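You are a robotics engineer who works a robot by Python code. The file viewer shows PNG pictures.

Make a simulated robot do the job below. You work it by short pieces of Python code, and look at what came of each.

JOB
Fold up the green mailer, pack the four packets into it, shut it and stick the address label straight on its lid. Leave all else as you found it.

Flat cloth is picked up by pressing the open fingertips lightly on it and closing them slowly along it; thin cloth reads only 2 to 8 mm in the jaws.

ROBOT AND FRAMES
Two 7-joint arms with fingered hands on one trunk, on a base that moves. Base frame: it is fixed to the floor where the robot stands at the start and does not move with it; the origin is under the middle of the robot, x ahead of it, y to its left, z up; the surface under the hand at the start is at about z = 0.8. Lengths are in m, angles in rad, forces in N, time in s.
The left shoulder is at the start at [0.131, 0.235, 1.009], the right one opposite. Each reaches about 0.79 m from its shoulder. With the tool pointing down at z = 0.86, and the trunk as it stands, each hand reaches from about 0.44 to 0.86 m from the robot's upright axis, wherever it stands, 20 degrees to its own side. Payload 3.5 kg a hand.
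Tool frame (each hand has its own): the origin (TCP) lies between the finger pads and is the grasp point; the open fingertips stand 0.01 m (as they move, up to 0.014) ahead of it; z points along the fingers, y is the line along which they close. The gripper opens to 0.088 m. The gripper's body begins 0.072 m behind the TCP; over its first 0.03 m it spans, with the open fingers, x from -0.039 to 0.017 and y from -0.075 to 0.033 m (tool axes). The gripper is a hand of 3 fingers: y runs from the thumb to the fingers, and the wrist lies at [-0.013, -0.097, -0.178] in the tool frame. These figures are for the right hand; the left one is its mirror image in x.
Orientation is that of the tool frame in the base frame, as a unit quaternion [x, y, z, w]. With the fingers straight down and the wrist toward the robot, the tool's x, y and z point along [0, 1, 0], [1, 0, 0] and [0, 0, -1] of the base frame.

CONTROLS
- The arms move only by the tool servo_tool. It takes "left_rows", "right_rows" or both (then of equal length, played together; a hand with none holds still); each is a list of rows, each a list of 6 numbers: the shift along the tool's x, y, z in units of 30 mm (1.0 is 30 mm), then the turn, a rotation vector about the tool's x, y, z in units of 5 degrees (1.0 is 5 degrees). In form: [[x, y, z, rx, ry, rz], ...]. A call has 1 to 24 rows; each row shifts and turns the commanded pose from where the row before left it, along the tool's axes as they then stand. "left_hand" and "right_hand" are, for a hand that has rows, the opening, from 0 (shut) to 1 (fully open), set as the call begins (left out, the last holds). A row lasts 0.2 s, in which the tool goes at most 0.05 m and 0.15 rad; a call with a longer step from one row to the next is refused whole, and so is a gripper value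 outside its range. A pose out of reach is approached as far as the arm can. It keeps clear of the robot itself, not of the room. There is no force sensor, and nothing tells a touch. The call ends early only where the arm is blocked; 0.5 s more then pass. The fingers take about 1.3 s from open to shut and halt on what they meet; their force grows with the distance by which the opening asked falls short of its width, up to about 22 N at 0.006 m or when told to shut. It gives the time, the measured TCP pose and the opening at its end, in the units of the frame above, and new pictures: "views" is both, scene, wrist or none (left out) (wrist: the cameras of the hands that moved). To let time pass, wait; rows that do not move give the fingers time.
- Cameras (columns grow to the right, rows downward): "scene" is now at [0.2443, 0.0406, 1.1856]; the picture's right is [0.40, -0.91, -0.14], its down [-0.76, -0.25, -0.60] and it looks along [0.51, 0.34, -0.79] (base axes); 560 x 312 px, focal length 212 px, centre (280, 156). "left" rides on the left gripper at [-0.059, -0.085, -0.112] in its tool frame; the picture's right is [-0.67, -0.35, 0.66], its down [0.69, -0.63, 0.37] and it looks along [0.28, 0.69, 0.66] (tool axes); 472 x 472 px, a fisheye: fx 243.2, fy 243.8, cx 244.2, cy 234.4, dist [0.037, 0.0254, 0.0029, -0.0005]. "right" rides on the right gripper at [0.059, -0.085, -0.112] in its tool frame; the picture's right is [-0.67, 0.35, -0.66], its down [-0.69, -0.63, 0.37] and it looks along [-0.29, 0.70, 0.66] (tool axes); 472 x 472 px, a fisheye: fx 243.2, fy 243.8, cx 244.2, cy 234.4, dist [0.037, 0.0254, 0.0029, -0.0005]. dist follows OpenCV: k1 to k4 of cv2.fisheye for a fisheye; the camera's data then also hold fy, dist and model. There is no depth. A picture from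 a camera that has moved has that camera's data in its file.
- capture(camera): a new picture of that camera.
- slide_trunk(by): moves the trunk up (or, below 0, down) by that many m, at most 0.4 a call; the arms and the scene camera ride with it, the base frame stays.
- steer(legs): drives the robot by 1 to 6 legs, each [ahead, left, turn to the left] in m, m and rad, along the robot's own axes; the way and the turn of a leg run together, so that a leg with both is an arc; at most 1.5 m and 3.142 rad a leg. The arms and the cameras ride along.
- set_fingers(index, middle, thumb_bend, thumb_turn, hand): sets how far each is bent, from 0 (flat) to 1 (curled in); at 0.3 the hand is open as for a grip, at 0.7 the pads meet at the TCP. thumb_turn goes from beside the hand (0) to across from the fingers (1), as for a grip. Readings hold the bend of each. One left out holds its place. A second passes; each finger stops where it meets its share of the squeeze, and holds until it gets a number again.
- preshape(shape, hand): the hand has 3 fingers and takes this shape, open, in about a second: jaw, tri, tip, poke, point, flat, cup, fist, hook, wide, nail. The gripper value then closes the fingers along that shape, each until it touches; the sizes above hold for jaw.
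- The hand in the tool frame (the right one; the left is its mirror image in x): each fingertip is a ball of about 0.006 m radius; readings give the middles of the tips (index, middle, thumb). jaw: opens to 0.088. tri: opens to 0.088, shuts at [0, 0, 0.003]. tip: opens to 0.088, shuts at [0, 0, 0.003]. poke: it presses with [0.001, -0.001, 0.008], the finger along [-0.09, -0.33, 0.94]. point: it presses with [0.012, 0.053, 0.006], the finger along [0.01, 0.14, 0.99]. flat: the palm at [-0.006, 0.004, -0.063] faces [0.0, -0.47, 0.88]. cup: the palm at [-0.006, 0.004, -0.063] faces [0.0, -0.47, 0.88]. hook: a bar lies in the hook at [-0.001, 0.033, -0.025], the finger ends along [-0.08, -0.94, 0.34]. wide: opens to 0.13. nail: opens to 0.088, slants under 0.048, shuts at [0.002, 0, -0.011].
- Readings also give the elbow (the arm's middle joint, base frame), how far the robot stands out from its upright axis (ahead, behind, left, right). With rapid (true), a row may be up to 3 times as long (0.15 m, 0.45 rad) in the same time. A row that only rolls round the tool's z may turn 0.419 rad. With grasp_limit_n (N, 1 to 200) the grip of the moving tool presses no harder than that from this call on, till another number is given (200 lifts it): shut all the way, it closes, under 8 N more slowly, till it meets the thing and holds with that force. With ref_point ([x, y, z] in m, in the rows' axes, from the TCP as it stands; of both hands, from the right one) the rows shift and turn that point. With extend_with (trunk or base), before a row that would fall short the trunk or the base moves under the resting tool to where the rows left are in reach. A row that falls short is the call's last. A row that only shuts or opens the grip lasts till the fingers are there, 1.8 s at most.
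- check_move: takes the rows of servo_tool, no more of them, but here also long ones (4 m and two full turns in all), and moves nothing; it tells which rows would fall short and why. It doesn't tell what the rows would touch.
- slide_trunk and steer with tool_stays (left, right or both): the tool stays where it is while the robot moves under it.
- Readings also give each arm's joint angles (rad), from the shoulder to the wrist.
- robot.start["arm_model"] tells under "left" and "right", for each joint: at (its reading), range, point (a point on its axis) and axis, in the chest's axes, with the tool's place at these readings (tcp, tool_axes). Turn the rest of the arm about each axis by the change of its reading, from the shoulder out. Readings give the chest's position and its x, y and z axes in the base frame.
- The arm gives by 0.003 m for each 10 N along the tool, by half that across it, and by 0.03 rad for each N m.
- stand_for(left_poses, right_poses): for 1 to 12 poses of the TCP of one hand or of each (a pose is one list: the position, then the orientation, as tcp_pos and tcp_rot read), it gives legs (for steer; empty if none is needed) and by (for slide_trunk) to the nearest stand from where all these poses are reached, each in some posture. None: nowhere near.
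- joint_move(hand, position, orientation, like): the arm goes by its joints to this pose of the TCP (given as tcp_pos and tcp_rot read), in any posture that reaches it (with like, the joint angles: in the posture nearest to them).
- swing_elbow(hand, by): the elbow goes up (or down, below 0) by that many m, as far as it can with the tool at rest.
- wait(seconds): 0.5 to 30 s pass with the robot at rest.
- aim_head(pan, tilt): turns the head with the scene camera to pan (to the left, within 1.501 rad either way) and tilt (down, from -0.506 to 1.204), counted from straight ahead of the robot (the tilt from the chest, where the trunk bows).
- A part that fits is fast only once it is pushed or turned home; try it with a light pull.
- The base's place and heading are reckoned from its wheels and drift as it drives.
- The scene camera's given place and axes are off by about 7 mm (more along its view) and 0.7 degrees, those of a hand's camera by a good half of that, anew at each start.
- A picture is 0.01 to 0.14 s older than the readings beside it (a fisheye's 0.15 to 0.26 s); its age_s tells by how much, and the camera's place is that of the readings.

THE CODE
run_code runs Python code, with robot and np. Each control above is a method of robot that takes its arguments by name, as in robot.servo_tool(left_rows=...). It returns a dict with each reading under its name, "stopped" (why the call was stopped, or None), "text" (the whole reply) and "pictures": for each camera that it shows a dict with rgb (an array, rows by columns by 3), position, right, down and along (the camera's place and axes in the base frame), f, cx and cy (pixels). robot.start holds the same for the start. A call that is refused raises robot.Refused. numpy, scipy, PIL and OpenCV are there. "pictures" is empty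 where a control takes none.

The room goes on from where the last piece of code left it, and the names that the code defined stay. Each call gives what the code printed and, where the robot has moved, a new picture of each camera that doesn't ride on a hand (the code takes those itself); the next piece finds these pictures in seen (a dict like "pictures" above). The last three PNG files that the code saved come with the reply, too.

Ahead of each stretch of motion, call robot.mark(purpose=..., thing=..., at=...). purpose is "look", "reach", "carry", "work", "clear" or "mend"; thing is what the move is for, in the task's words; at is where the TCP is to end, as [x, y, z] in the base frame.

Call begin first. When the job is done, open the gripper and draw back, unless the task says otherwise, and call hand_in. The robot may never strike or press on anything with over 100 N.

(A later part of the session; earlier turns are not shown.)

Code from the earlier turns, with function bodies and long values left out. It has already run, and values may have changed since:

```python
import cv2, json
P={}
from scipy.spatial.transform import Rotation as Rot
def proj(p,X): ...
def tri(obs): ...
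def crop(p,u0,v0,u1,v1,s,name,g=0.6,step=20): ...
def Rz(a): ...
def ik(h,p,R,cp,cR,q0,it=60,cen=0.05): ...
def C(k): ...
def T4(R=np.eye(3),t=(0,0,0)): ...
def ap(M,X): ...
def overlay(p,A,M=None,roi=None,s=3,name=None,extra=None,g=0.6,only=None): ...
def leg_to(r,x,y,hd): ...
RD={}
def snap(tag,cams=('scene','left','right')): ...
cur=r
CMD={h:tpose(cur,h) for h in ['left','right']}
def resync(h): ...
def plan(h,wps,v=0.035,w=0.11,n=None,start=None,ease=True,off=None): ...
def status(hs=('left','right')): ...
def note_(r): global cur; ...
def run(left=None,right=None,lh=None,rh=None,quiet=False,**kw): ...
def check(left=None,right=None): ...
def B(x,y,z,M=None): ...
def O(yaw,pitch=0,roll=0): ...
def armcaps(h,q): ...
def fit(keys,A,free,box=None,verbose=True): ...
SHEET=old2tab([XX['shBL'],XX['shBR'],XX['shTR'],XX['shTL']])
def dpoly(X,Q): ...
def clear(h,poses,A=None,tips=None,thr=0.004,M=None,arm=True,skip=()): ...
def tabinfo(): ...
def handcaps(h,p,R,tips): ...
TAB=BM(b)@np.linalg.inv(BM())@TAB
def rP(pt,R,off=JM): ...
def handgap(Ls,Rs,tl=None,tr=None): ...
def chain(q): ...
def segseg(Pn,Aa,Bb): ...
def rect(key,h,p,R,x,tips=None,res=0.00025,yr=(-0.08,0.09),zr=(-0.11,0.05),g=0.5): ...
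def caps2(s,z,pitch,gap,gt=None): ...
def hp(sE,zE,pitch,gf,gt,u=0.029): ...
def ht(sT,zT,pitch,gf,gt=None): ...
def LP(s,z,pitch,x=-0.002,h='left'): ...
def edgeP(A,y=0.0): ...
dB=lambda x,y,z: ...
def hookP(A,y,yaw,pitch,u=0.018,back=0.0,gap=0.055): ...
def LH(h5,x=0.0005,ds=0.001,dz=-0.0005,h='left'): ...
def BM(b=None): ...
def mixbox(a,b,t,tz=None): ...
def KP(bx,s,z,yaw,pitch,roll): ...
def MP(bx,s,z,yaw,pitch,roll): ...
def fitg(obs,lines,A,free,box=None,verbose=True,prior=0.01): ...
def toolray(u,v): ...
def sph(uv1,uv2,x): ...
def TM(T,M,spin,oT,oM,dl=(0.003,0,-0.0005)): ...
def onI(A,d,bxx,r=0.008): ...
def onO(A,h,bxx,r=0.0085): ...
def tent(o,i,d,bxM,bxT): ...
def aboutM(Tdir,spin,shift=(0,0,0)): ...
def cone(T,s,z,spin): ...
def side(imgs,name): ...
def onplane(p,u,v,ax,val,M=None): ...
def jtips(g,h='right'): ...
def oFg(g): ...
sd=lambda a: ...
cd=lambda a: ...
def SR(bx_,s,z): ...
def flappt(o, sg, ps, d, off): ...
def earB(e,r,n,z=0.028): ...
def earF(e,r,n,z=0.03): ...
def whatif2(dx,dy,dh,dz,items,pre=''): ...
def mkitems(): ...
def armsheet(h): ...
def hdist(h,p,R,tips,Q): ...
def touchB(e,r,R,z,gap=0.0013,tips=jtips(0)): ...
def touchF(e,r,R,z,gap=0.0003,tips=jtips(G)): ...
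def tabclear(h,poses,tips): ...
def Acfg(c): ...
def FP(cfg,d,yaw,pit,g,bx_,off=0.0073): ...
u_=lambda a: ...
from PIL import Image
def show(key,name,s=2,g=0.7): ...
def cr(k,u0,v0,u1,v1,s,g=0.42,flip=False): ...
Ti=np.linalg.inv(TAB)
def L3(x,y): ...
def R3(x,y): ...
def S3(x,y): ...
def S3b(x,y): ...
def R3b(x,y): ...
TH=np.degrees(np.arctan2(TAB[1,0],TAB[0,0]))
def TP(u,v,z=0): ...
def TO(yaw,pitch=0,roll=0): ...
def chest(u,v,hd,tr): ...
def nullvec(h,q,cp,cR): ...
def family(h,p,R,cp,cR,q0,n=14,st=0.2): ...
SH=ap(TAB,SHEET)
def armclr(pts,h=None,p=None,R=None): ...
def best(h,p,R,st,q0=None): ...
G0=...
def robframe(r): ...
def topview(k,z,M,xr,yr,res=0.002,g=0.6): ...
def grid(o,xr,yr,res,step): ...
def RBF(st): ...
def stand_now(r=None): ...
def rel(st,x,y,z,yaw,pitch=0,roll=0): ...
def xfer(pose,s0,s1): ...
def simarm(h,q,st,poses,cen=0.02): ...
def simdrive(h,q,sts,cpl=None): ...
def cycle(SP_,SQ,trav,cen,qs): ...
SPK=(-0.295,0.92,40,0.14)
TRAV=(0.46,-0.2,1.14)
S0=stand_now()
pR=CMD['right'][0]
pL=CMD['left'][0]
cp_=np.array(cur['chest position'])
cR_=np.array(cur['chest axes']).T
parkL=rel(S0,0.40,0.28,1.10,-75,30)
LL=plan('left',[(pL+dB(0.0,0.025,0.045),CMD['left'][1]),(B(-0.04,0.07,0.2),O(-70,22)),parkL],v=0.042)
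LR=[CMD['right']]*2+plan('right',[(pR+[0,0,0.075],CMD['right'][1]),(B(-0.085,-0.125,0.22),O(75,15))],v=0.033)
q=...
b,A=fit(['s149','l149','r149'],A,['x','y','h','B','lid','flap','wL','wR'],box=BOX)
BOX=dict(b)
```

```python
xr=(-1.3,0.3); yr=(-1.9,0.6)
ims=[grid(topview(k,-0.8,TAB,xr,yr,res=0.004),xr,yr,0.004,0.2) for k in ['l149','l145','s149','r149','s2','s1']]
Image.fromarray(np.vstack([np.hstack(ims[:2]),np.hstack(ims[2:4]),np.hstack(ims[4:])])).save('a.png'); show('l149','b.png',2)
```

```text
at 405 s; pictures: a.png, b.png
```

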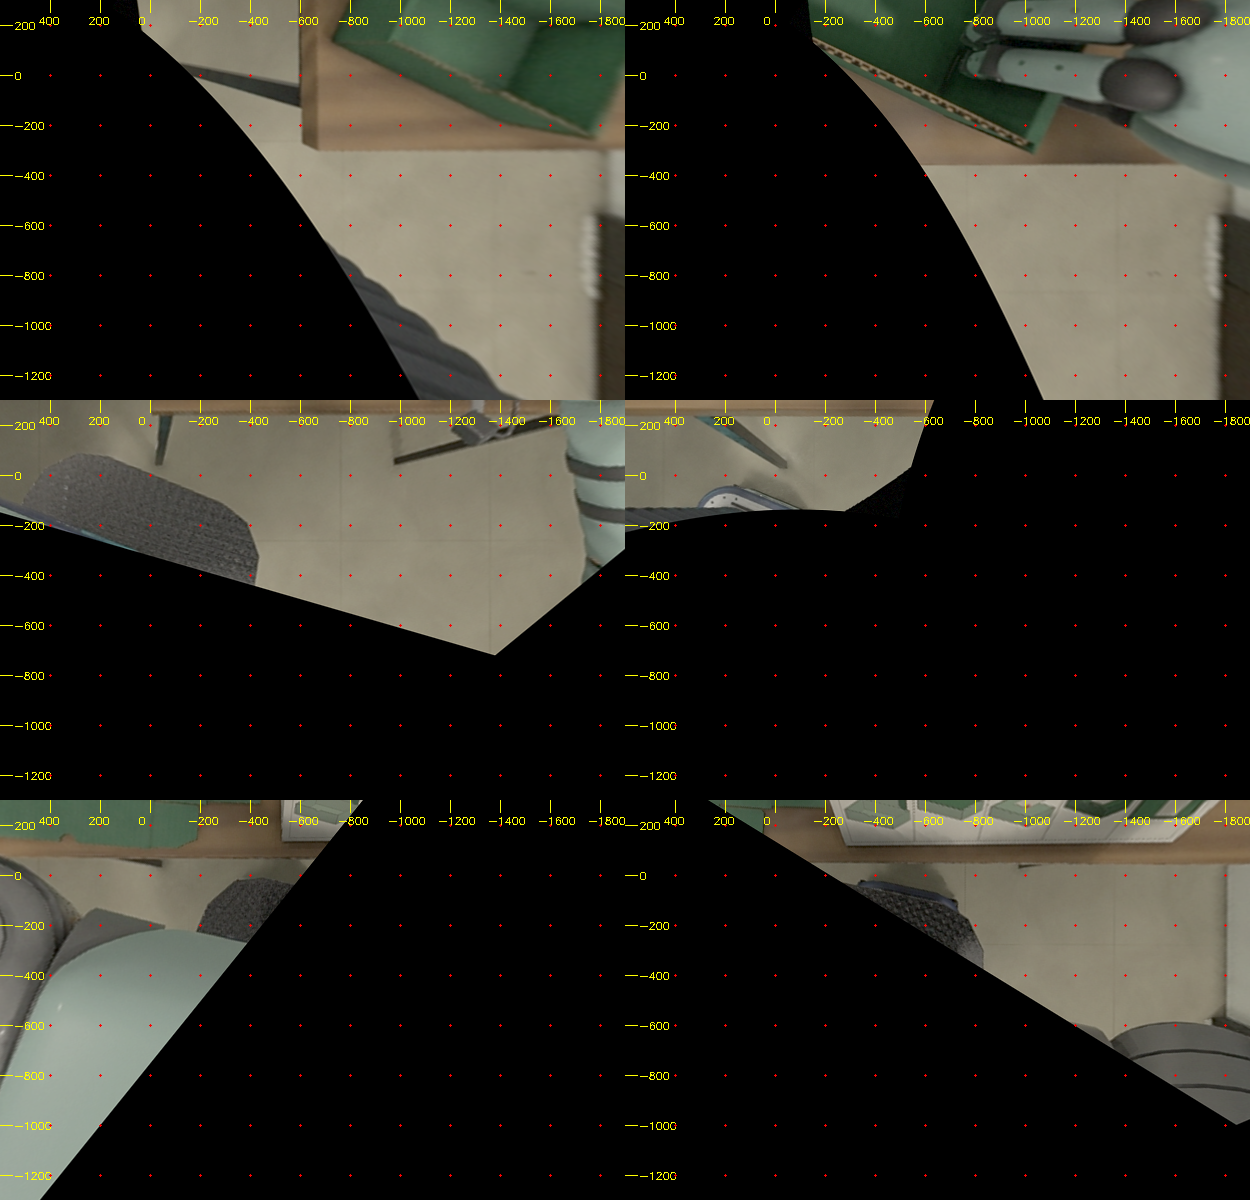

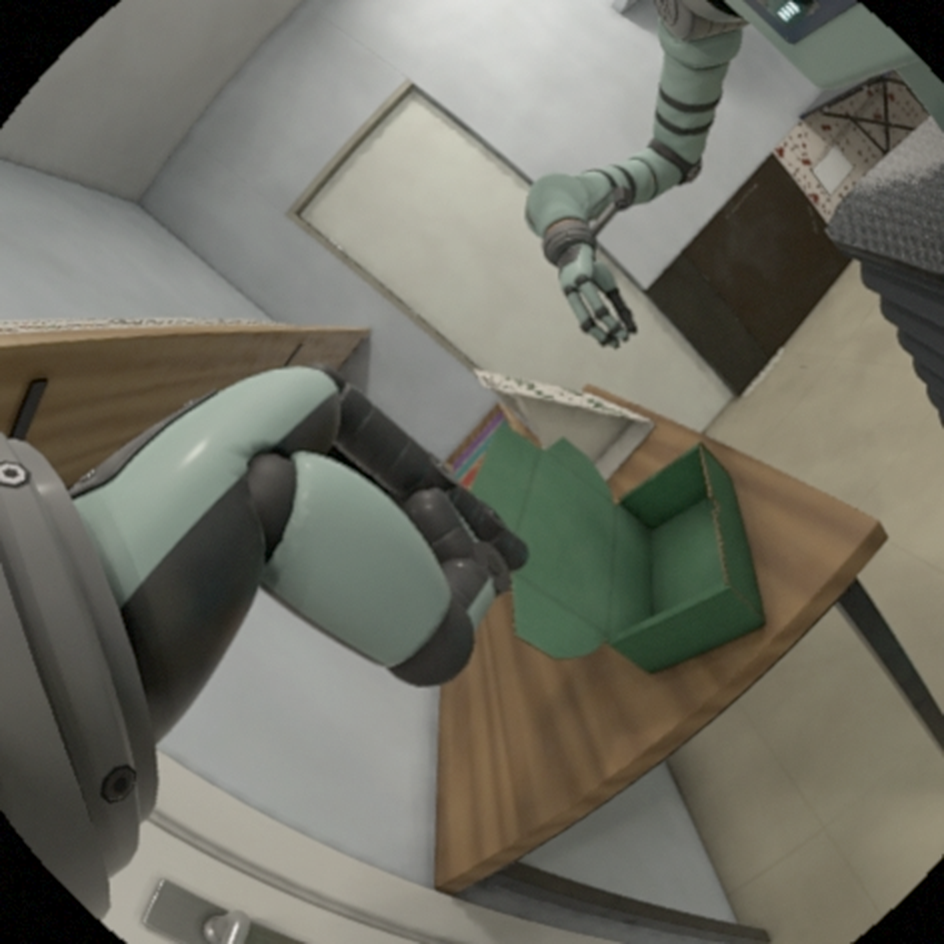

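```python
S0=stand_now()
tgt=rel(S0,TRAV[0],TRAV[1],TRAV[2]+0.06,48)
robot.mark(purpose='reach',thing='CRAVLIN packet',at=G0['crav'][0].tolist())
r=note_(robot.joint_move(hand='right',position=tgt[0].tolist(),orientation=Rot.from_matrix(tgt[1]).as_quat().tolist(),like=[1.7,1.45,-1.25,1.92,2.22,-1.25,0.4]))
CMD['right']=tgt
status(['right']); print(cur['right_joint angles'],cur['right_elbow'],cur['t'])
q=np.array(cur['right_joint angles']); print(simdrive('right',q,[S0[:3]+(0.14,),SPK]), simdrive('left',np.array(cur['left_joint angles']),[S0[:3]+(0.14,),SPK]))
```

```text
right tcp(box) [ -10.  -189.4  398.3] err mm [ 0.6 -0.9  0.3] deg [-0.1  0.  -0.1] w 0.0241 bend [0.59, 0.59, 0.59, 1.0] 
   tips(box) [[-2.4, -171.7, 394.8], [8.0, -180.3, 395.5], [-21.3, -203.3, 396.5]]
[1.616, 1.438, -1.168, 1.932, 2.222, -1.253, 0.401] [-0.023, 0.011, 1.3303] 409.2
((0.051, [-0.32, 0.88, 36.9, 0.14]), [-0.432, 0.437, 9.016, 0.14]) ((0.266, [-0.3, 0.92, 40.0, 0.14]), [-0.432, 0.437, 9.016, 0.14])
at 409 s; pictures: scene
```

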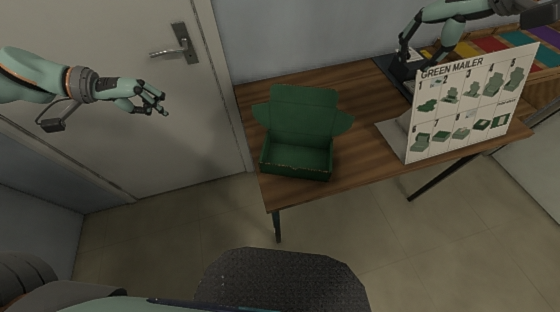

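```python
note_(robot.slide_trunk(by=-0.06)); resync('left'); resync('right')
print(stand_now(),cur['right_tcp_pos'],cur['right_elbow'],cur['chest position'],cur['chest axes'])
S0=stand_now(); q=np.array(cur['right_joint angles']); c=simdrive('right',q,[S0,SPK]); print(c)
def drive(st):
    M=RBF(st); lg=leg_to(cur,M[0,3],M[1,3],np.radians(TH+st[2])); t0=cur['t']
    r=note_(robot.steer(legs=[lg])); resync('left'); resync('right'); print('leg',np.round(lg,3),'dt %.1f'%(cur['t']-t0),'stand',np.round(stand_now(),3)); return r
if c[0][0]>0.05 and cur['right_tcp_pos'][2]>1.125:
    drive(SPK)
    snap('150'); show('r150','a.png',2); show('l150','b.png',2)
```

```text
(np.float64(-0.3012039440066498), np.float64(-0.04790317100139874), np.float64(-21.967517806775675), 0.141) [0.2784, 0.244, 1.1414] [-0.0108, 0.0006, 1.239] [-0.1328, 0.52, 1.1655] [[0.9769, -0.1755, -0.1222], [0.1768, 0.9842, -0.0004], [0.1204, -0.0212, 0.9925]]
((0.084, [-0.3, 0.92, 40.0, 0.14]), [-0.432, 0.437, 9.016, 0.14])
leg [-0.153 -1.005  1.082] dt 5.5 stand [-0.311  0.91  37.448  0.143]
at 416 s; pictures: scene, a.png, b.png
```

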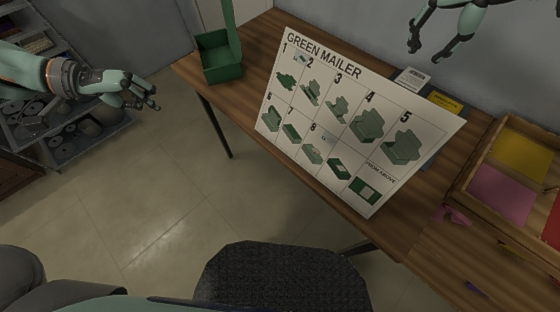

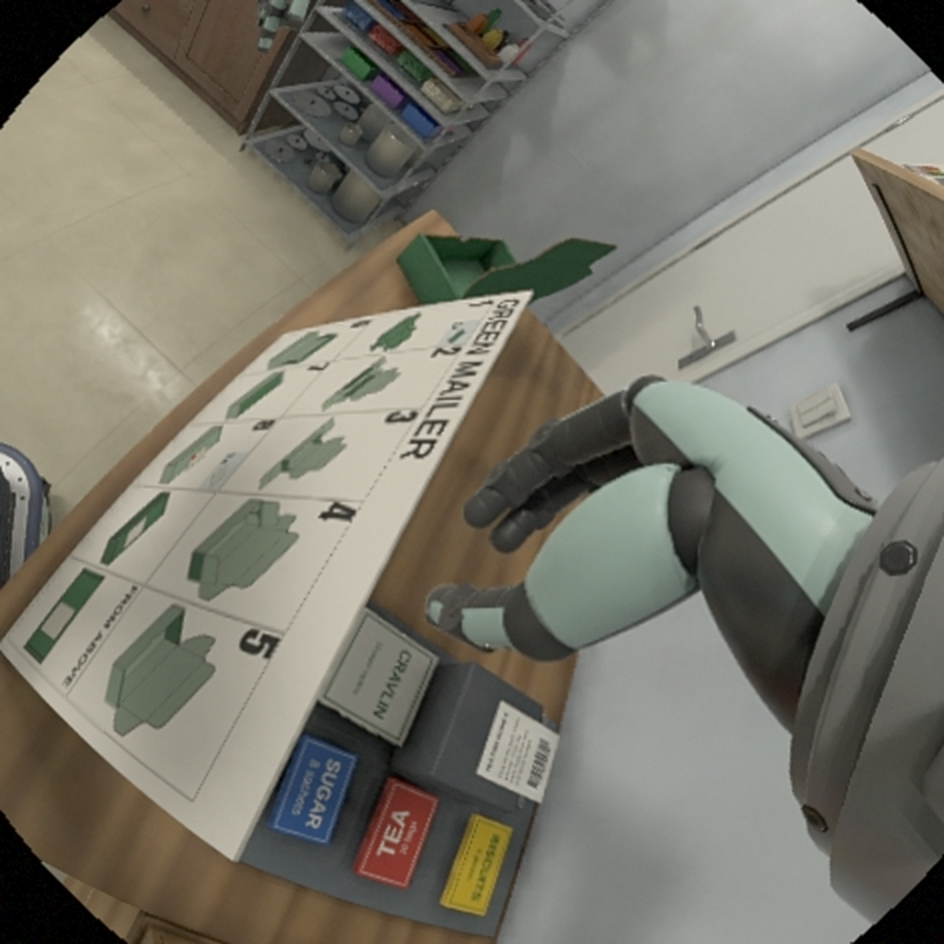

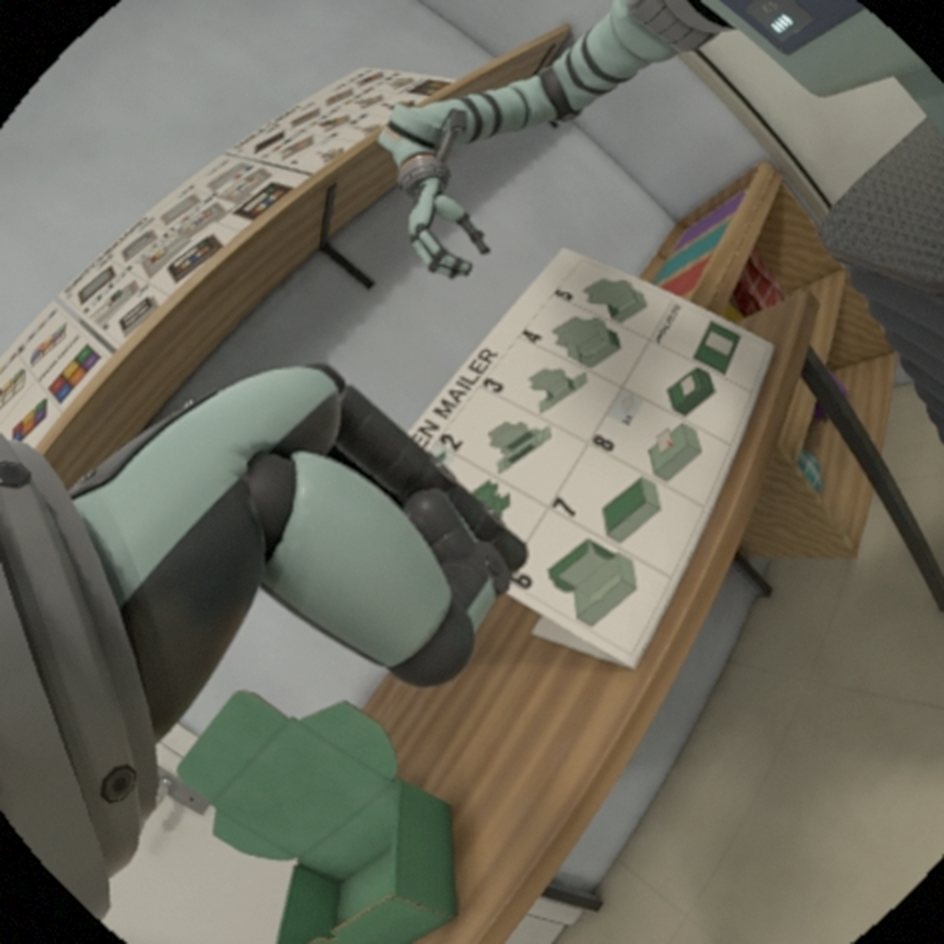

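```python
LM={'TL':SHEET[3],'TR':SHEET[2],'BL':SHEET[0],'BR':SHEET[1],'tFL':np.array([0,0,0.]),'tFR':np.array([0,-1.015,0.]),'tBL':np.array([0.59,0,0.])}
def lmshow(tag,cams='slr',T=None,w=14,s=8,name='a.png'):
    T=TAB if T is None else T; rows=[]
    for c in cams:
        p=C(c+tag); H,W=p['rgb'].shape[:2]; tiles=[]
        for n,X in LM.items():
            u,v=proj(p,ap(T,X))
            if not(0<u<W and 0<v<H): continue
            u0,v0=int(u)-w,int(v)-w; o=crop(p,u0,v0,u0+2*w,v0+2*w,s,None,g=0.7,step=10)
            cv2.drawMarker(o,(int((u-u0)*s),int((v-v0)*s)),(255,0,0),cv2.MARKER_CROSS,11,1); cv2.putText(o,'%s %s %.1f %.1f'%(c,n,u,v),(5,2*w*s-6),0,0.5,(0,255,255),1); tiles.append(np.pad(o,((0,4),(0,4),(0,0))))
        if tiles: rows.append(np.hstack(tiles))
    Wd=max(r.shape[1] for r in rows); Image.fromarray(np.vstack([np.pad(r,((0,0),(0,Wd-r.shape[1]),(0,0))) for r in rows])).save(name)
lmshow('150')
crop(P['r150'],120,295,290,472,6.5,'b.png',g=0.7,step=10);
```

```text
at 416 s; pictures: a.png, b.png
```

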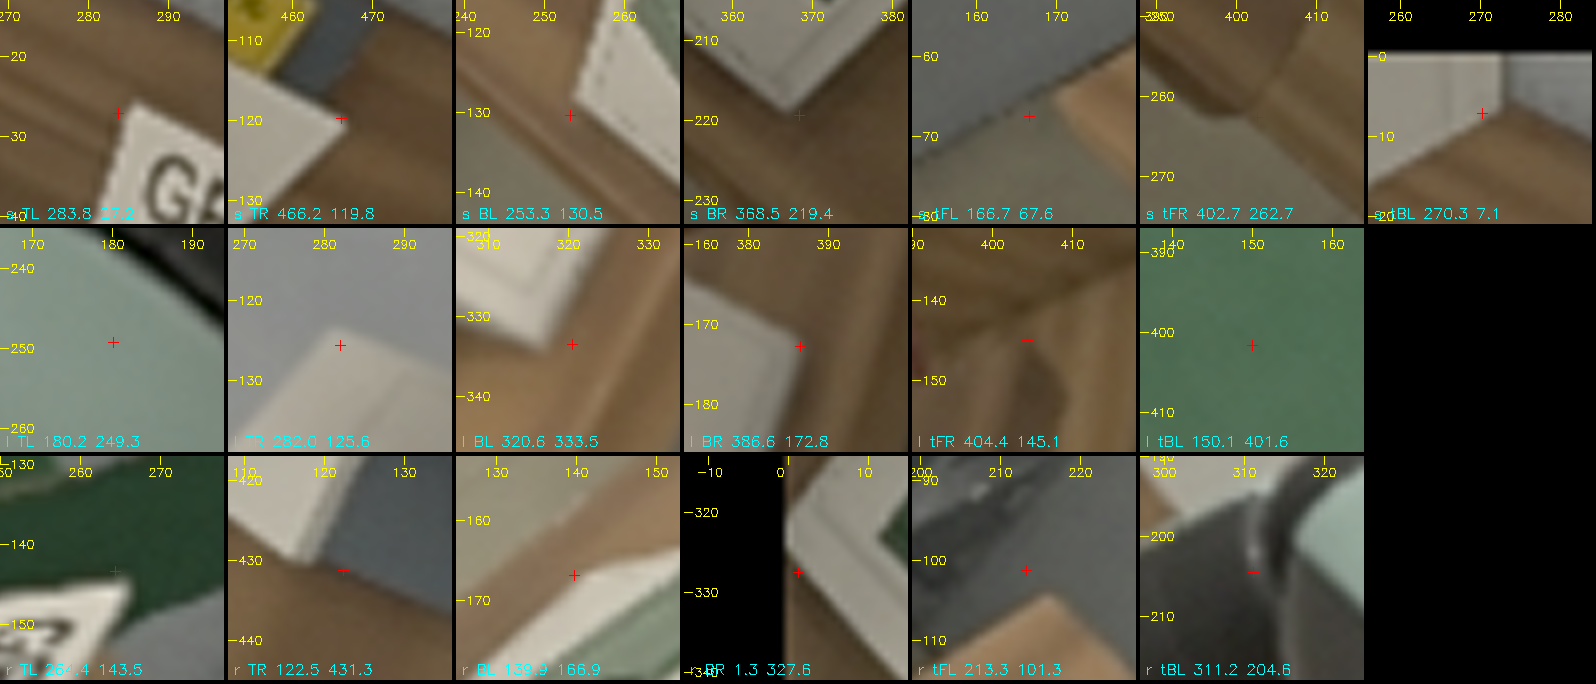

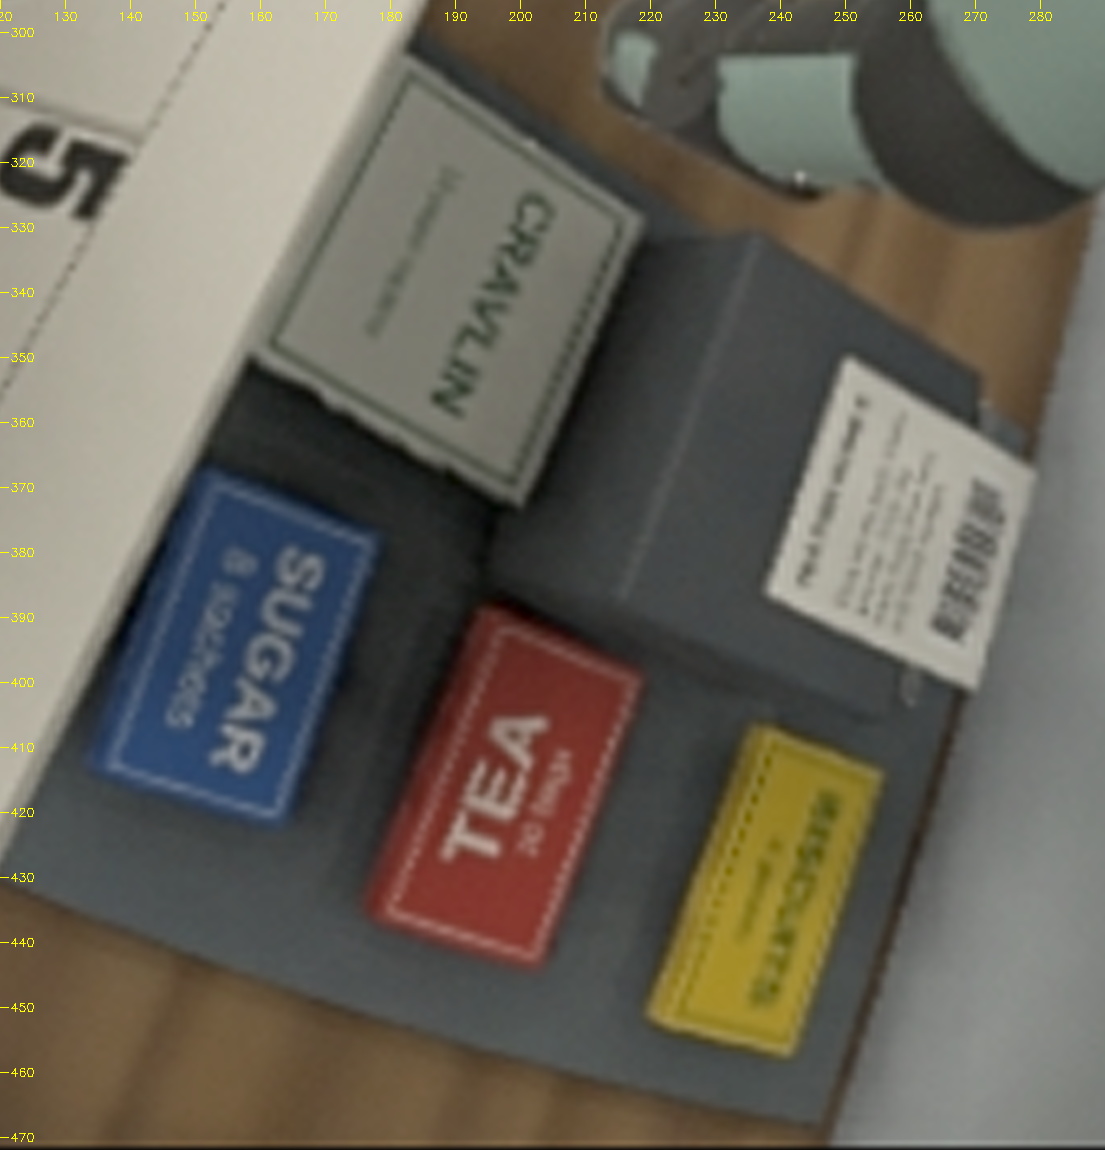

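```python
from scipy.optimize import least_squares
TAB0=TAB.copy(); BOXT=np.linalg.inv(TAB)@BM()   # box pose in table frame
def setTAB(T):
    global TAB,Ti,TH,SH
    TAB=T; Ti=np.linalg.inv(T); TH=np.degrees(np.arctan2(T[1,0],T[0,0])); SH=ap(TAB,SHEET)
def reloc(obs):
    mk=lambda x:TAB@T4(Rz(x[2]),(x[0],x[1],0))
    f=lambda x:np.concatenate([proj(C(k),ap(mk(x),LM[n]))-[u,v] for k,n,u,v in obs])
    s=least_squares(f,[0,0,0.],x_scale=[.001,.001,.1]); print('drift',np.round(s.x,4),'res',s.fun.reshape(-1,2).round(1).tolist()); return mk(s.x)
obs=[('s150','TL',285.6,25.7),('s150','TR',467.3,120.5),('s150','BL',253.5,128.5),('s150','BR',367,219.3),('s150','tFL',169.7,65),('l150','TR',281.3,123),('l150','BL',317,334),('l150','BR',386.7,172.8),('r150','TL',266,144.5),('r150','TR',117,430),('r150','tFL',216,104)]
setTAB(reloc(obs)); TABS={'150':TAB.copy()}
for n in ['TL','TR','BL','BR']:
    X,e=tri([(C(k),u,v) for k,m,u,v in obs if m==n]); print(n,(ap(Ti,X)*1000).round(),(LM[n]*1000).round(),[x.tolist() for x in e])
def Rc(x,y): return (C('r150'),120+x/6.5,295+y/6.5)
PX150={'crav':[(403,55),(648,218),(522,507),(250,357)],'sug':[(203,462),(382,528),(285,830),(100,770)],'tea':[(485,603),(645,672),(545,968),(378,920)],'bis':[(757,722),(885,772),(795,1060),(658,1022)],'lab':[(847,355),(1038,470),(975,692),(765,593)]}
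for n,L in PX150.items():
    for z in ([0.025,0.035] if n!='lab' else [0.075,0.085]):
        Q=np.array([onplane(*Rc(*x),2,z,TAB) for x in L]); print(n,z,(Q[:,:2]*[1000,-1000]).round().tolist(),(np.linalg.norm(Q-np.roll(Q,-1,0),axis=1)*1000).round())
crop(P['s150'],380,55,480,135,10,'a.png',g=0.7,step=10);
```

```text
drift [ 0.0153  0.0029 -1.2047] res [[-0.1, 0.6], [-1.5, 0.7], [0.4, 0.6], [-0.2, 0.5], [-0.1, 0.3], [1.5, 1.8], [1.0, 0.2], [0.8, 0.2], [0.3, 1.3], [0.6, 0.3], [0.5, -0.1]]
TL [ 171. -481.  268.] [ 173. -478.  265.] [[0.0, 0.2], [0.2, -0.1]]
TR [ 177. -898.  270.] [ 180. -899.  264.] [[-0.0, -0.7], [0.3, 0.0], [-0.5, 0.3]]
BL [  21. -481.    6.] [  22. -482.    3.] [[-0.0, 0.0], [-0.1, -0.0]]
BR [  30. -902.    7.] [  29. -903.    5.] [[-0.0, -0.1], [0.1, -0.0]]
crav 0.025 [[265.0, 690.0], [365.0, 688.0], [363.0, 790.0], [266.0, 791.0]] [100. 102.  97. 101.]
crav 0.035 [[261.0, 694.0], [359.0, 692.0], [357.0, 792.0], [263.0, 793.0]] [ 98. 100.  95.  99.]
sug 0.025 [[268.0, 822.0], [324.0, 815.0], [335.0, 902.0], [281.0, 907.0]] [57. 88. 55. 86.]
sug 0.035 [[264.0, 823.0], [319.0, 816.0], [330.0, 902.0], [277.0, 906.0]] [55. 86. 54. 84.]
tea 0.025 [[364.0, 821.0], [427.0, 820.0], [432.0, 915.0], [373.0, 917.0]] [62. 95. 59. 96.]
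tea 0.035 [[359.0, 822.0], [419.0, 821.0], [424.0, 914.0], [367.0, 915.0]] [61. 93. 57. 94.]
bis 0.025 [[476.0, 820.0], [538.0, 820.0], [540.0, 923.0], [479.0, 921.0]] [ 62. 102.  61. 101.]
bis 0.035 [[467.0, 821.0], [528.0, 821.0], [530.0, 921.0], [470.0, 920.0]] [ 61. 100.  59.  98.]
lab 0.075 [[420.0, 711.0], [517.0, 712.0], [516.0, 791.0], [420.0, 790.0]] [96. 79. 96. 78.]
lab 0.085 [[412.0, 715.0], [506.0, 716.0], [506.0, 793.0], [412.0, 791.0]] [94. 77. 94. 76.]
at 416 s; pictures: a.png
```

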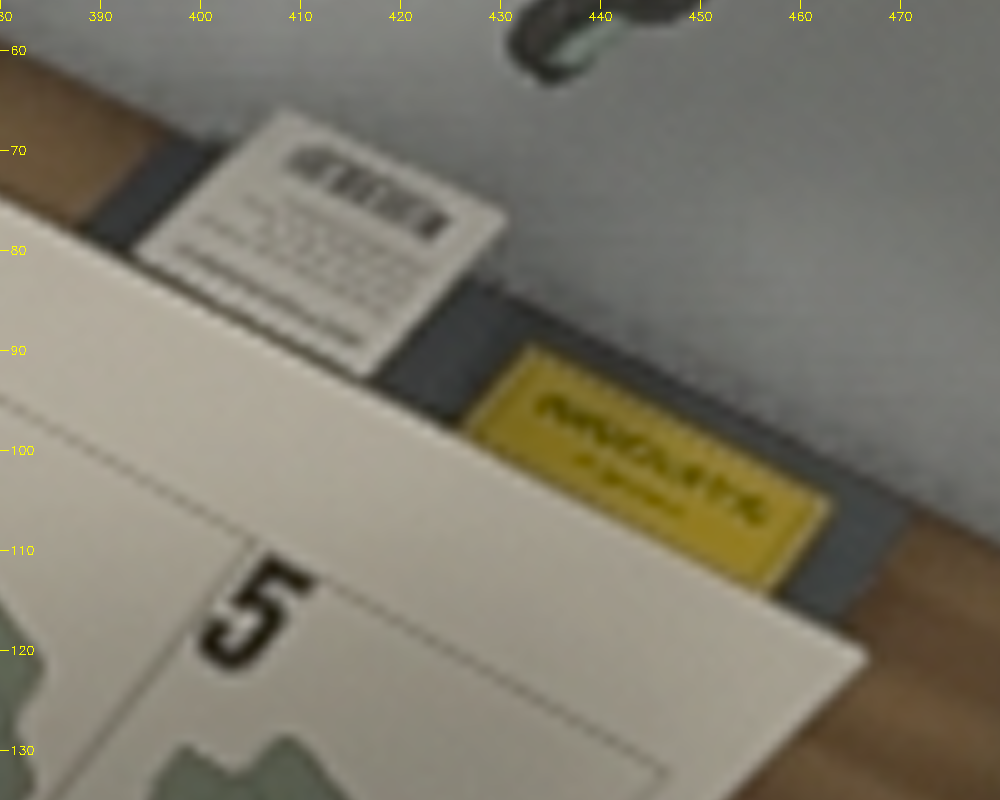

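```python
WT=[[0.005,0.07,-0.011],[-0.009,0.072,-0.011],[0,-0.07,-0.012]]
print((ap(Ti,CMD['right'][0])*1000).round(),cur['right_elbow'],(ap(Ti,cur['right_elbow'])*1000).round())
LR=plan('right',[(TP(0.29,0.755,0.315),TO(90)),(TP(0.32,0.742,0.22),TO(90)),(TP(0.312,0.74,0.13),TO(90))],v=0.035)
def clr(h,L,tips=None,cen=0.02):
    q=np.array(cur[h+'_joint angles']); cp_=np.array(cur['chest position']); cR_=np.array(cur['chest axes']).T; best={}; mm=9; me=0
    for i,(p,R) in enumerate(L):
        q,e,m,pts=ik(h,p,R,cp_,cR_,q,it=14,cen=cen); mm=min(mm,m); me=max(me,e)
        for a,b_,r_,n in armcaps(h,q)+handcaps(h,p,R,tips if tips is not None else cur[h+'_fingertips']):
            X=np.linspace(a,b_,8); T=ap(Ti,X)
            ds={'sheet':dpoly(X,SH).min()-r_,'wall':0.595-T[:,0].max()-r_,'shelf':np.hypot(np.maximum(0.39-T[:,0],0),np.maximum(0.635-T[:,2],0)).min()-r_,
                'block':np.linalg.norm(np.maximum(np.maximum(np.array([0.364,-0.812,0])-T,T-np.array([0.49,-0.693,0.085])),0),axis=1).min()-r_}
            for k,d in ds.items():
                if d<best.get(k,(9,))[0]: best[k]=(round(float(d),3),n,i)
    print(h,len(L),'margin %.2f err %.4f'%(mm,me),best,'elbow',(ap(Ti,pts[3])*[1,-1,1]).round(2),q.round(2))
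clr('right',LR,WT); check(right=LR)
```

```text
[ 177. -783.  340.] [0.5614, -0.5597, 1.2391] [  171. -1155.   439.]
right 11 margin 0.60 err 0.0000 {'sheet': (0.059, 'cam', 9), 'wall': (0.214, 'fore', 7), 'shelf': (0.119, 'fore', 3), 'block': (0.069, 'tip1', 10)} elbow [0.18 1.09 0.29] [ 1.03  0.98 -0.73  1.36  1.9  -1.27 -0.13]
right every row is in reach
right fingertips at the last pose, as now bent (base frame): [[0.615, -0.108, 0.927], [0.629, -0.105, 0.927], [0.627, -0.142, 0.928]]
at 416 s; pictures: scene
```

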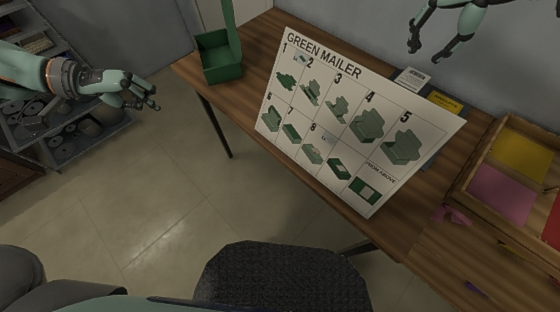

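```python
robot.mark(purpose='reach',thing='CRAVLIN packet',at=TP(0.31,0.74,0.015).tolist())
note_(robot.preshape(shape='wide',hand='right')); print(cur['right_fingertips'],cur['right_gripper_width'])
run(right=LR+[LR[-1]]); print(cur['right_joint angles'],(ap(Ti,cur['right_elbow'])*1000).round(),armsheet('right'))
snap('151'); TABS['151']=TAB.copy(); show('r151','a.png',2); show('l151','b.png',2)
```

```text
[[0.0044, 0.0689, -0.0113], [-0.0094, 0.0668, -0.0083], [-0.001, -0.0694, -0.011]] 0.1266
right tcp(box) [ 411.4 -469.5  126.8] err mm [ 0.2 -0.6 -1.2] deg [0.1 0.1 0.2] w 0.1293 bend [0.13, 0.15, 0.0, 1.0] 
   tips(box) [[377.2, -406.8, 138.4], [390.1, -401.3, 138.8], [440.3, -534.0, 140.1]]
[1.089, 1.047, -0.878, 1.381, 1.963, -1.161, -0.166] [  187. -1095.   313.] (0.06, 'cam')
at 420 s; pictures: scene, a.png, b.png
```

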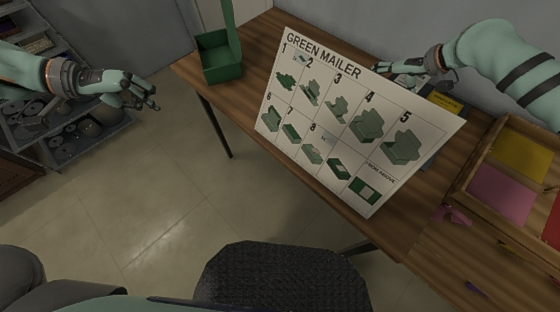

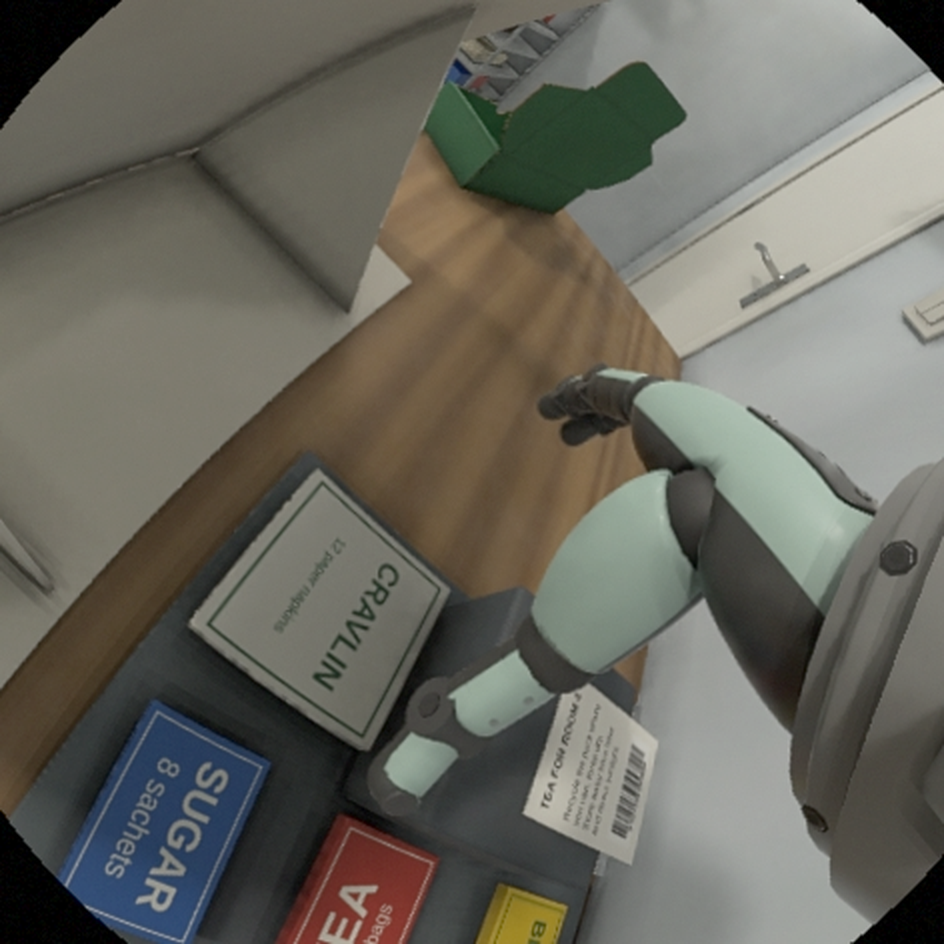

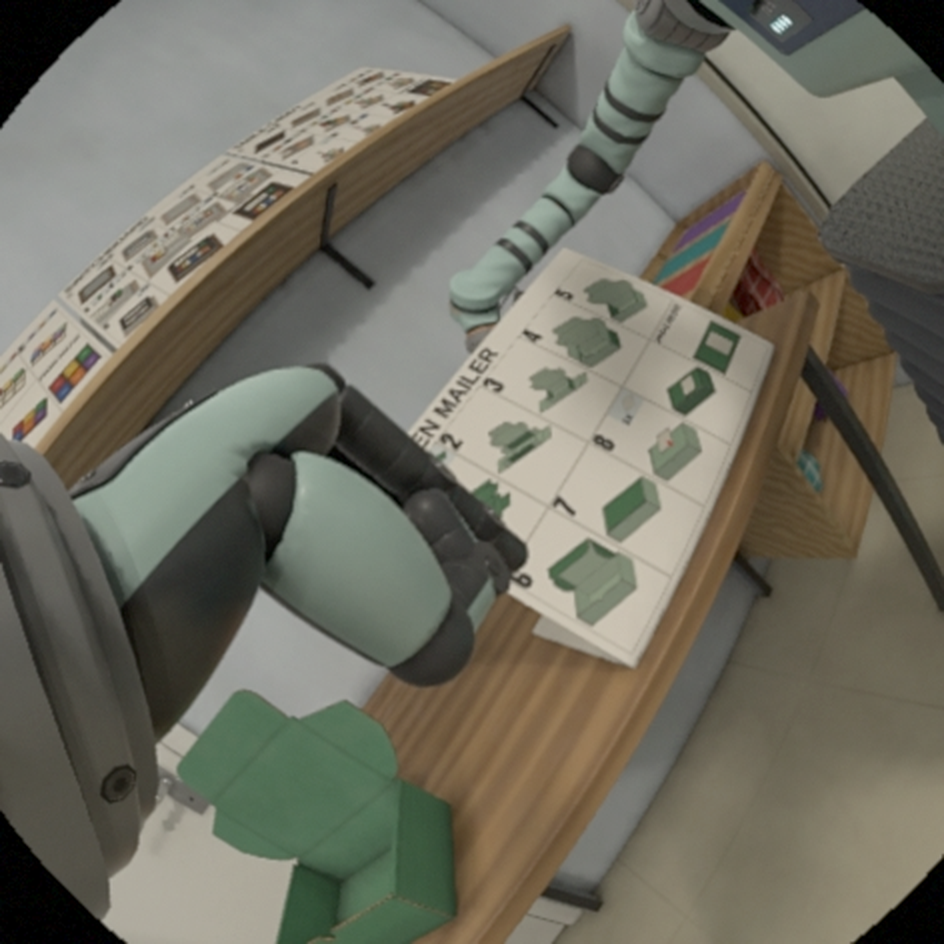

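```python
crop(P['r151'],80,215,250,390,6.5,'a.png',g=0.7,step=10); crop(P['r151'],20,335,180,472,7,'b.png',g=0.7,step=10); crop(P['r151'],200,285,345,472,6,'c.png',g=0.6,step=10);
```

```text
at 420 s; pictures: a.png, b.png, c.png
```

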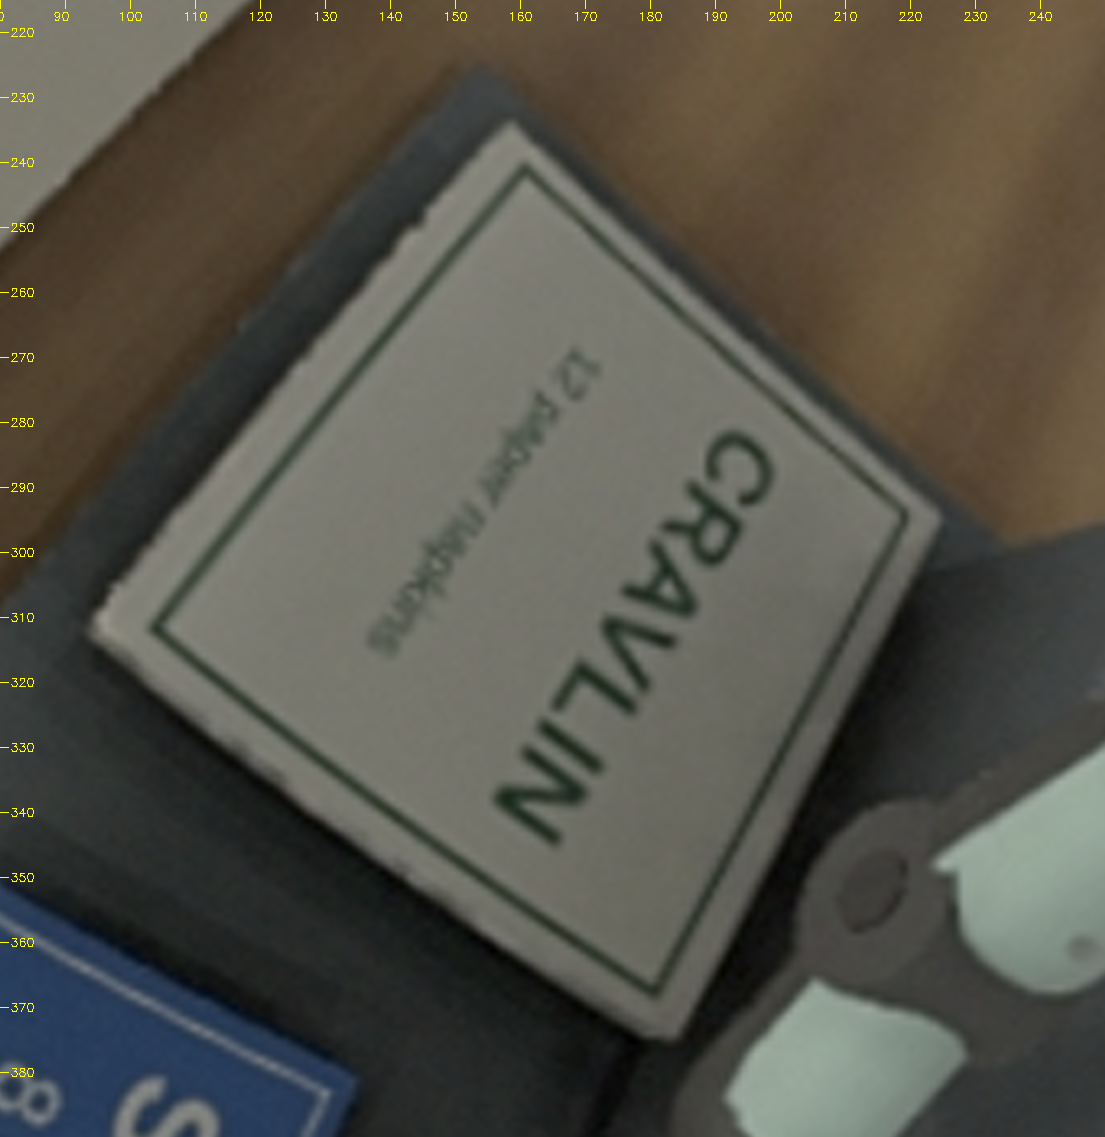

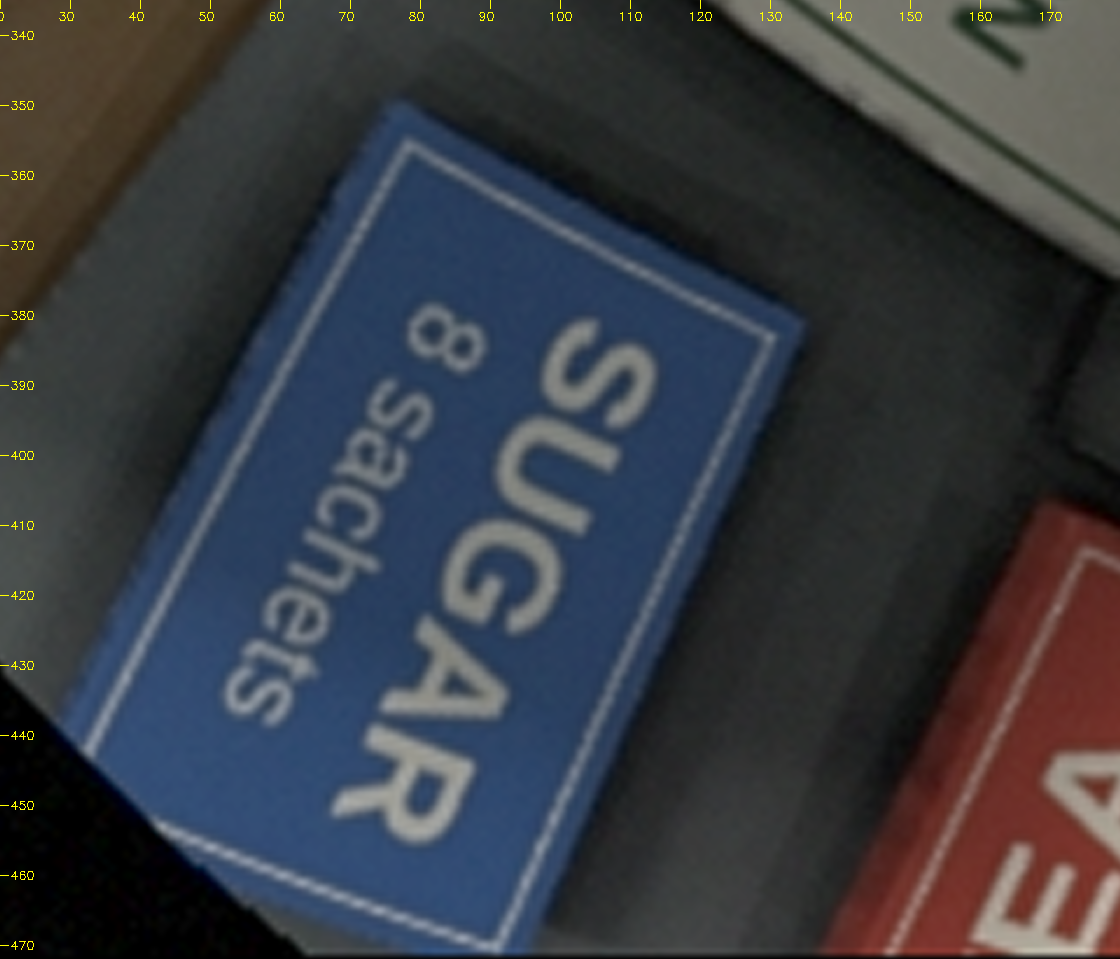

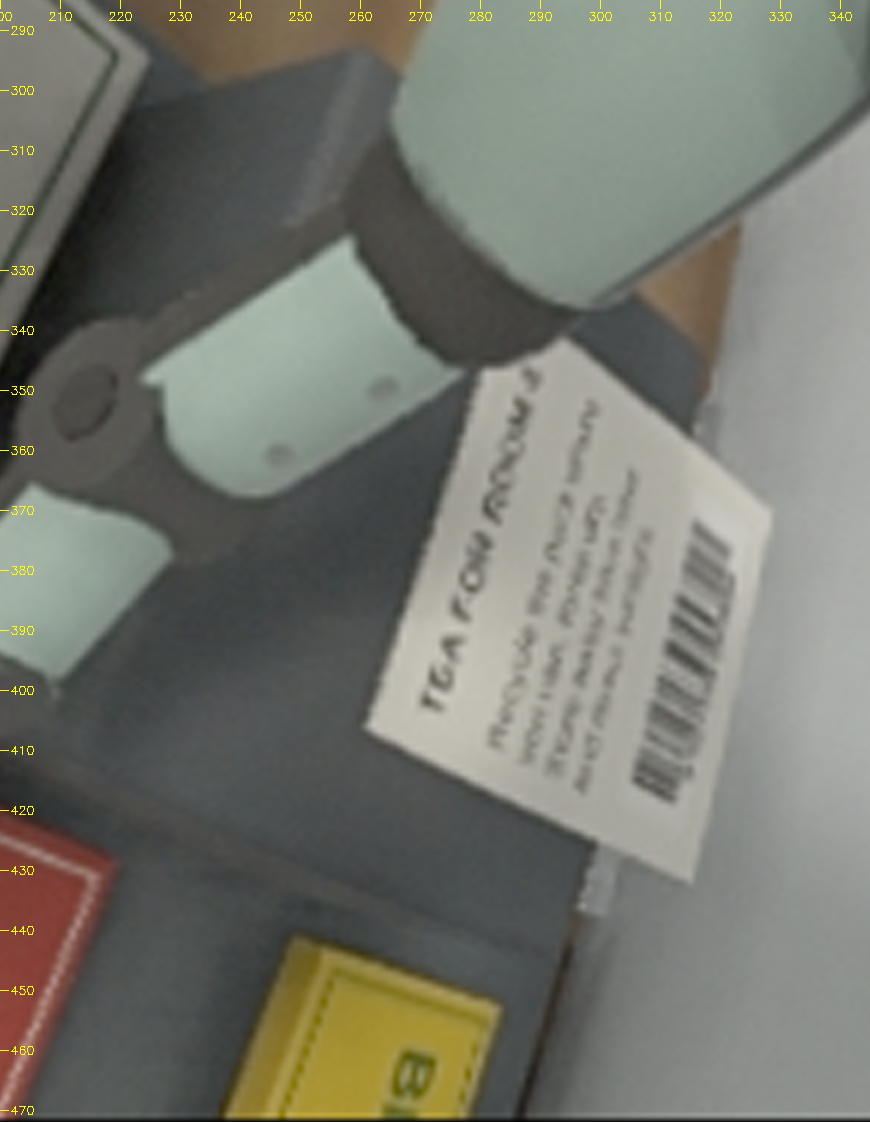

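```python
Ra=lambda x,y:(C('r151'),80+x/6.5,215+y/6.5); Rb=lambda x,y:(C('r151'),20+x/7,335+y/7); Rd=lambda x,y:(C('r151'),200+x/6,285+y/6)
Sc=lambda x,y:(C('s150'),380+x/10,55+y/10)
pts={'crav FL':[Rc(412,77),Ra(525,168)],'crav BL':[Rc(625,222),Ra(907,516)],'crav BR':[Rc(513,487),Ra(654,995)],'crav FR':[Rc(272,347),Ra(154,629)],
'sug FL':[Rc(213,480),Rb(407,142)],'sug BL':[Rc(368,538),Rb(773,338)],'sug BR':[Rc(277,812),Rb(500,948)],'tea FL':[Rc(497,620),Rb(1086,548)],'tea BL':[Rc(630,678),Rd(97,877)],
'bis BL':[Rc(885,772),Rd(503,1005)],'bis BL s':[Rc(885,772),Rd(503,1005),Sc(528,341)],'lab FR':[Rc(765,593),Rd(363,726)],'lab BR':[Rc(975,692),Rd(692,884)],'lab BL':[Rc(1038,470),Rd(773,512)],
'lab FR s':[Rc(765,593),Rd(363,726),Sc(365,378)],'lab BR s':[Rc(975,692),Rd(692,884),Sc(510,213)],'lab BL s':[Rc(1038,470),Rd(773,512),Sc(282,108)],'bar R':[Rc(912,705),Rd(600,915)],'blk FL':[Rc(757,228),Rd(365,47)]}
for n,o in pts.items():
    X,e=tri(o); print('%10s'%n,(ap(Ti,X)*[1000,-1000,1000]).round(1),[x.tolist() for x in e])
print('cam',ap(Ti,C('r150')['position']).round(3),ap(Ti,C('r151')['position']).round(3))
for n,o in {'matFL':Ra(480,62),'bis bottom FL':Rd(295,935),'tea bottom FL':Rb(1047,497),'blk FR bottom':Rb(1060,425),'crav BR bottom':Ra(640,1035)}.items(): print(n,(onplane(*o,2,0.002,TAB)*[1000,-1000,1000]).round(1))
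```

```text
crav FL [270.5 693.5  23.9] [[-0.2, 0.1], [0.3, -0.0]]
   crav BL [361.  690.7  17.6] [[-0.3, -0.1], [0.5, 0.3]]
   crav BR [358.3 785.5  22.9] [[-0.3, -0.2], [0.5, 0.4]]
   crav FR [270.2 785.4  25.7] [[-0.0, -0.0], [0.1, 0.1]]
    sug FL [274.8 825.6  20. ] [[-0.1, 0.4], [0.3, -0.7]]
    sug BL [323.  820.1  22.7] [[-0.1, 0.6], [0.4, -1.3]]
    sug BR [332.1 899.1  22.7] [[-0.1, 0.0], [0.2, -0.0]]
    tea FL [378.6 823.9  13. ] [[0.2, 0.7], [-0.2, -1.4]]
    tea BL [426.7 823.3  19.7] [[0.1, 0.4], [-0.2, -0.8]]
    bis BL [551.8 819.5  11.7] [[0.2, 0.3], [-0.3, -0.6]]
  bis BL s [528.1 819.3  35.1] [[0.4, -0.8], [3.2, -0.2], [0.0, 1.5]]
    lab FR [435.1 786.2  58. ] [[0.3, 0.2], [-0.7, -0.3]]
    lab BR [524.3 789.5  68.3] [[0.2, 0.1], [-0.4, -0.1]]
    lab BL [526.8 708.3  66.5] [[0.3, 0.1], [-0.4, -0.2]]
  lab FR s [406.6 792.   90.9] [[-0.2, -0.4], [3.2, -0.1], [0.0, 0.8]]
  lab BR s [514.7 790.2  78.8] [[0.9, -0.3], [3.0, -0.1], [-0.6, 1.7]]
  lab BL s [520.6 711.   73.8] [[0.7, 0.3], [1.8, -0.4], [-0.6, 1.2]]
     bar R [499.9 801.1  66.7] [[0.3, 0.1], [-0.5, -0.1]]
    blk FL [377.4 687.8  67.2] [[0.2, -0.0], [-0.3, 0.1]]
cam [ 0.112 -0.863  0.455] [ 0.253 -0.826  0.242]
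matFL [253.8 671.1   2. ]
bis bottom FL [493.9 820.2   2. ]
tea bottom FL [376.3 821.    2. ]
blk FR bottom [372.9 811.    2. ]
crav BR bottom [368.7 788.2   2. ]
at 420 s; pictures: none, as the robot has not moved
```

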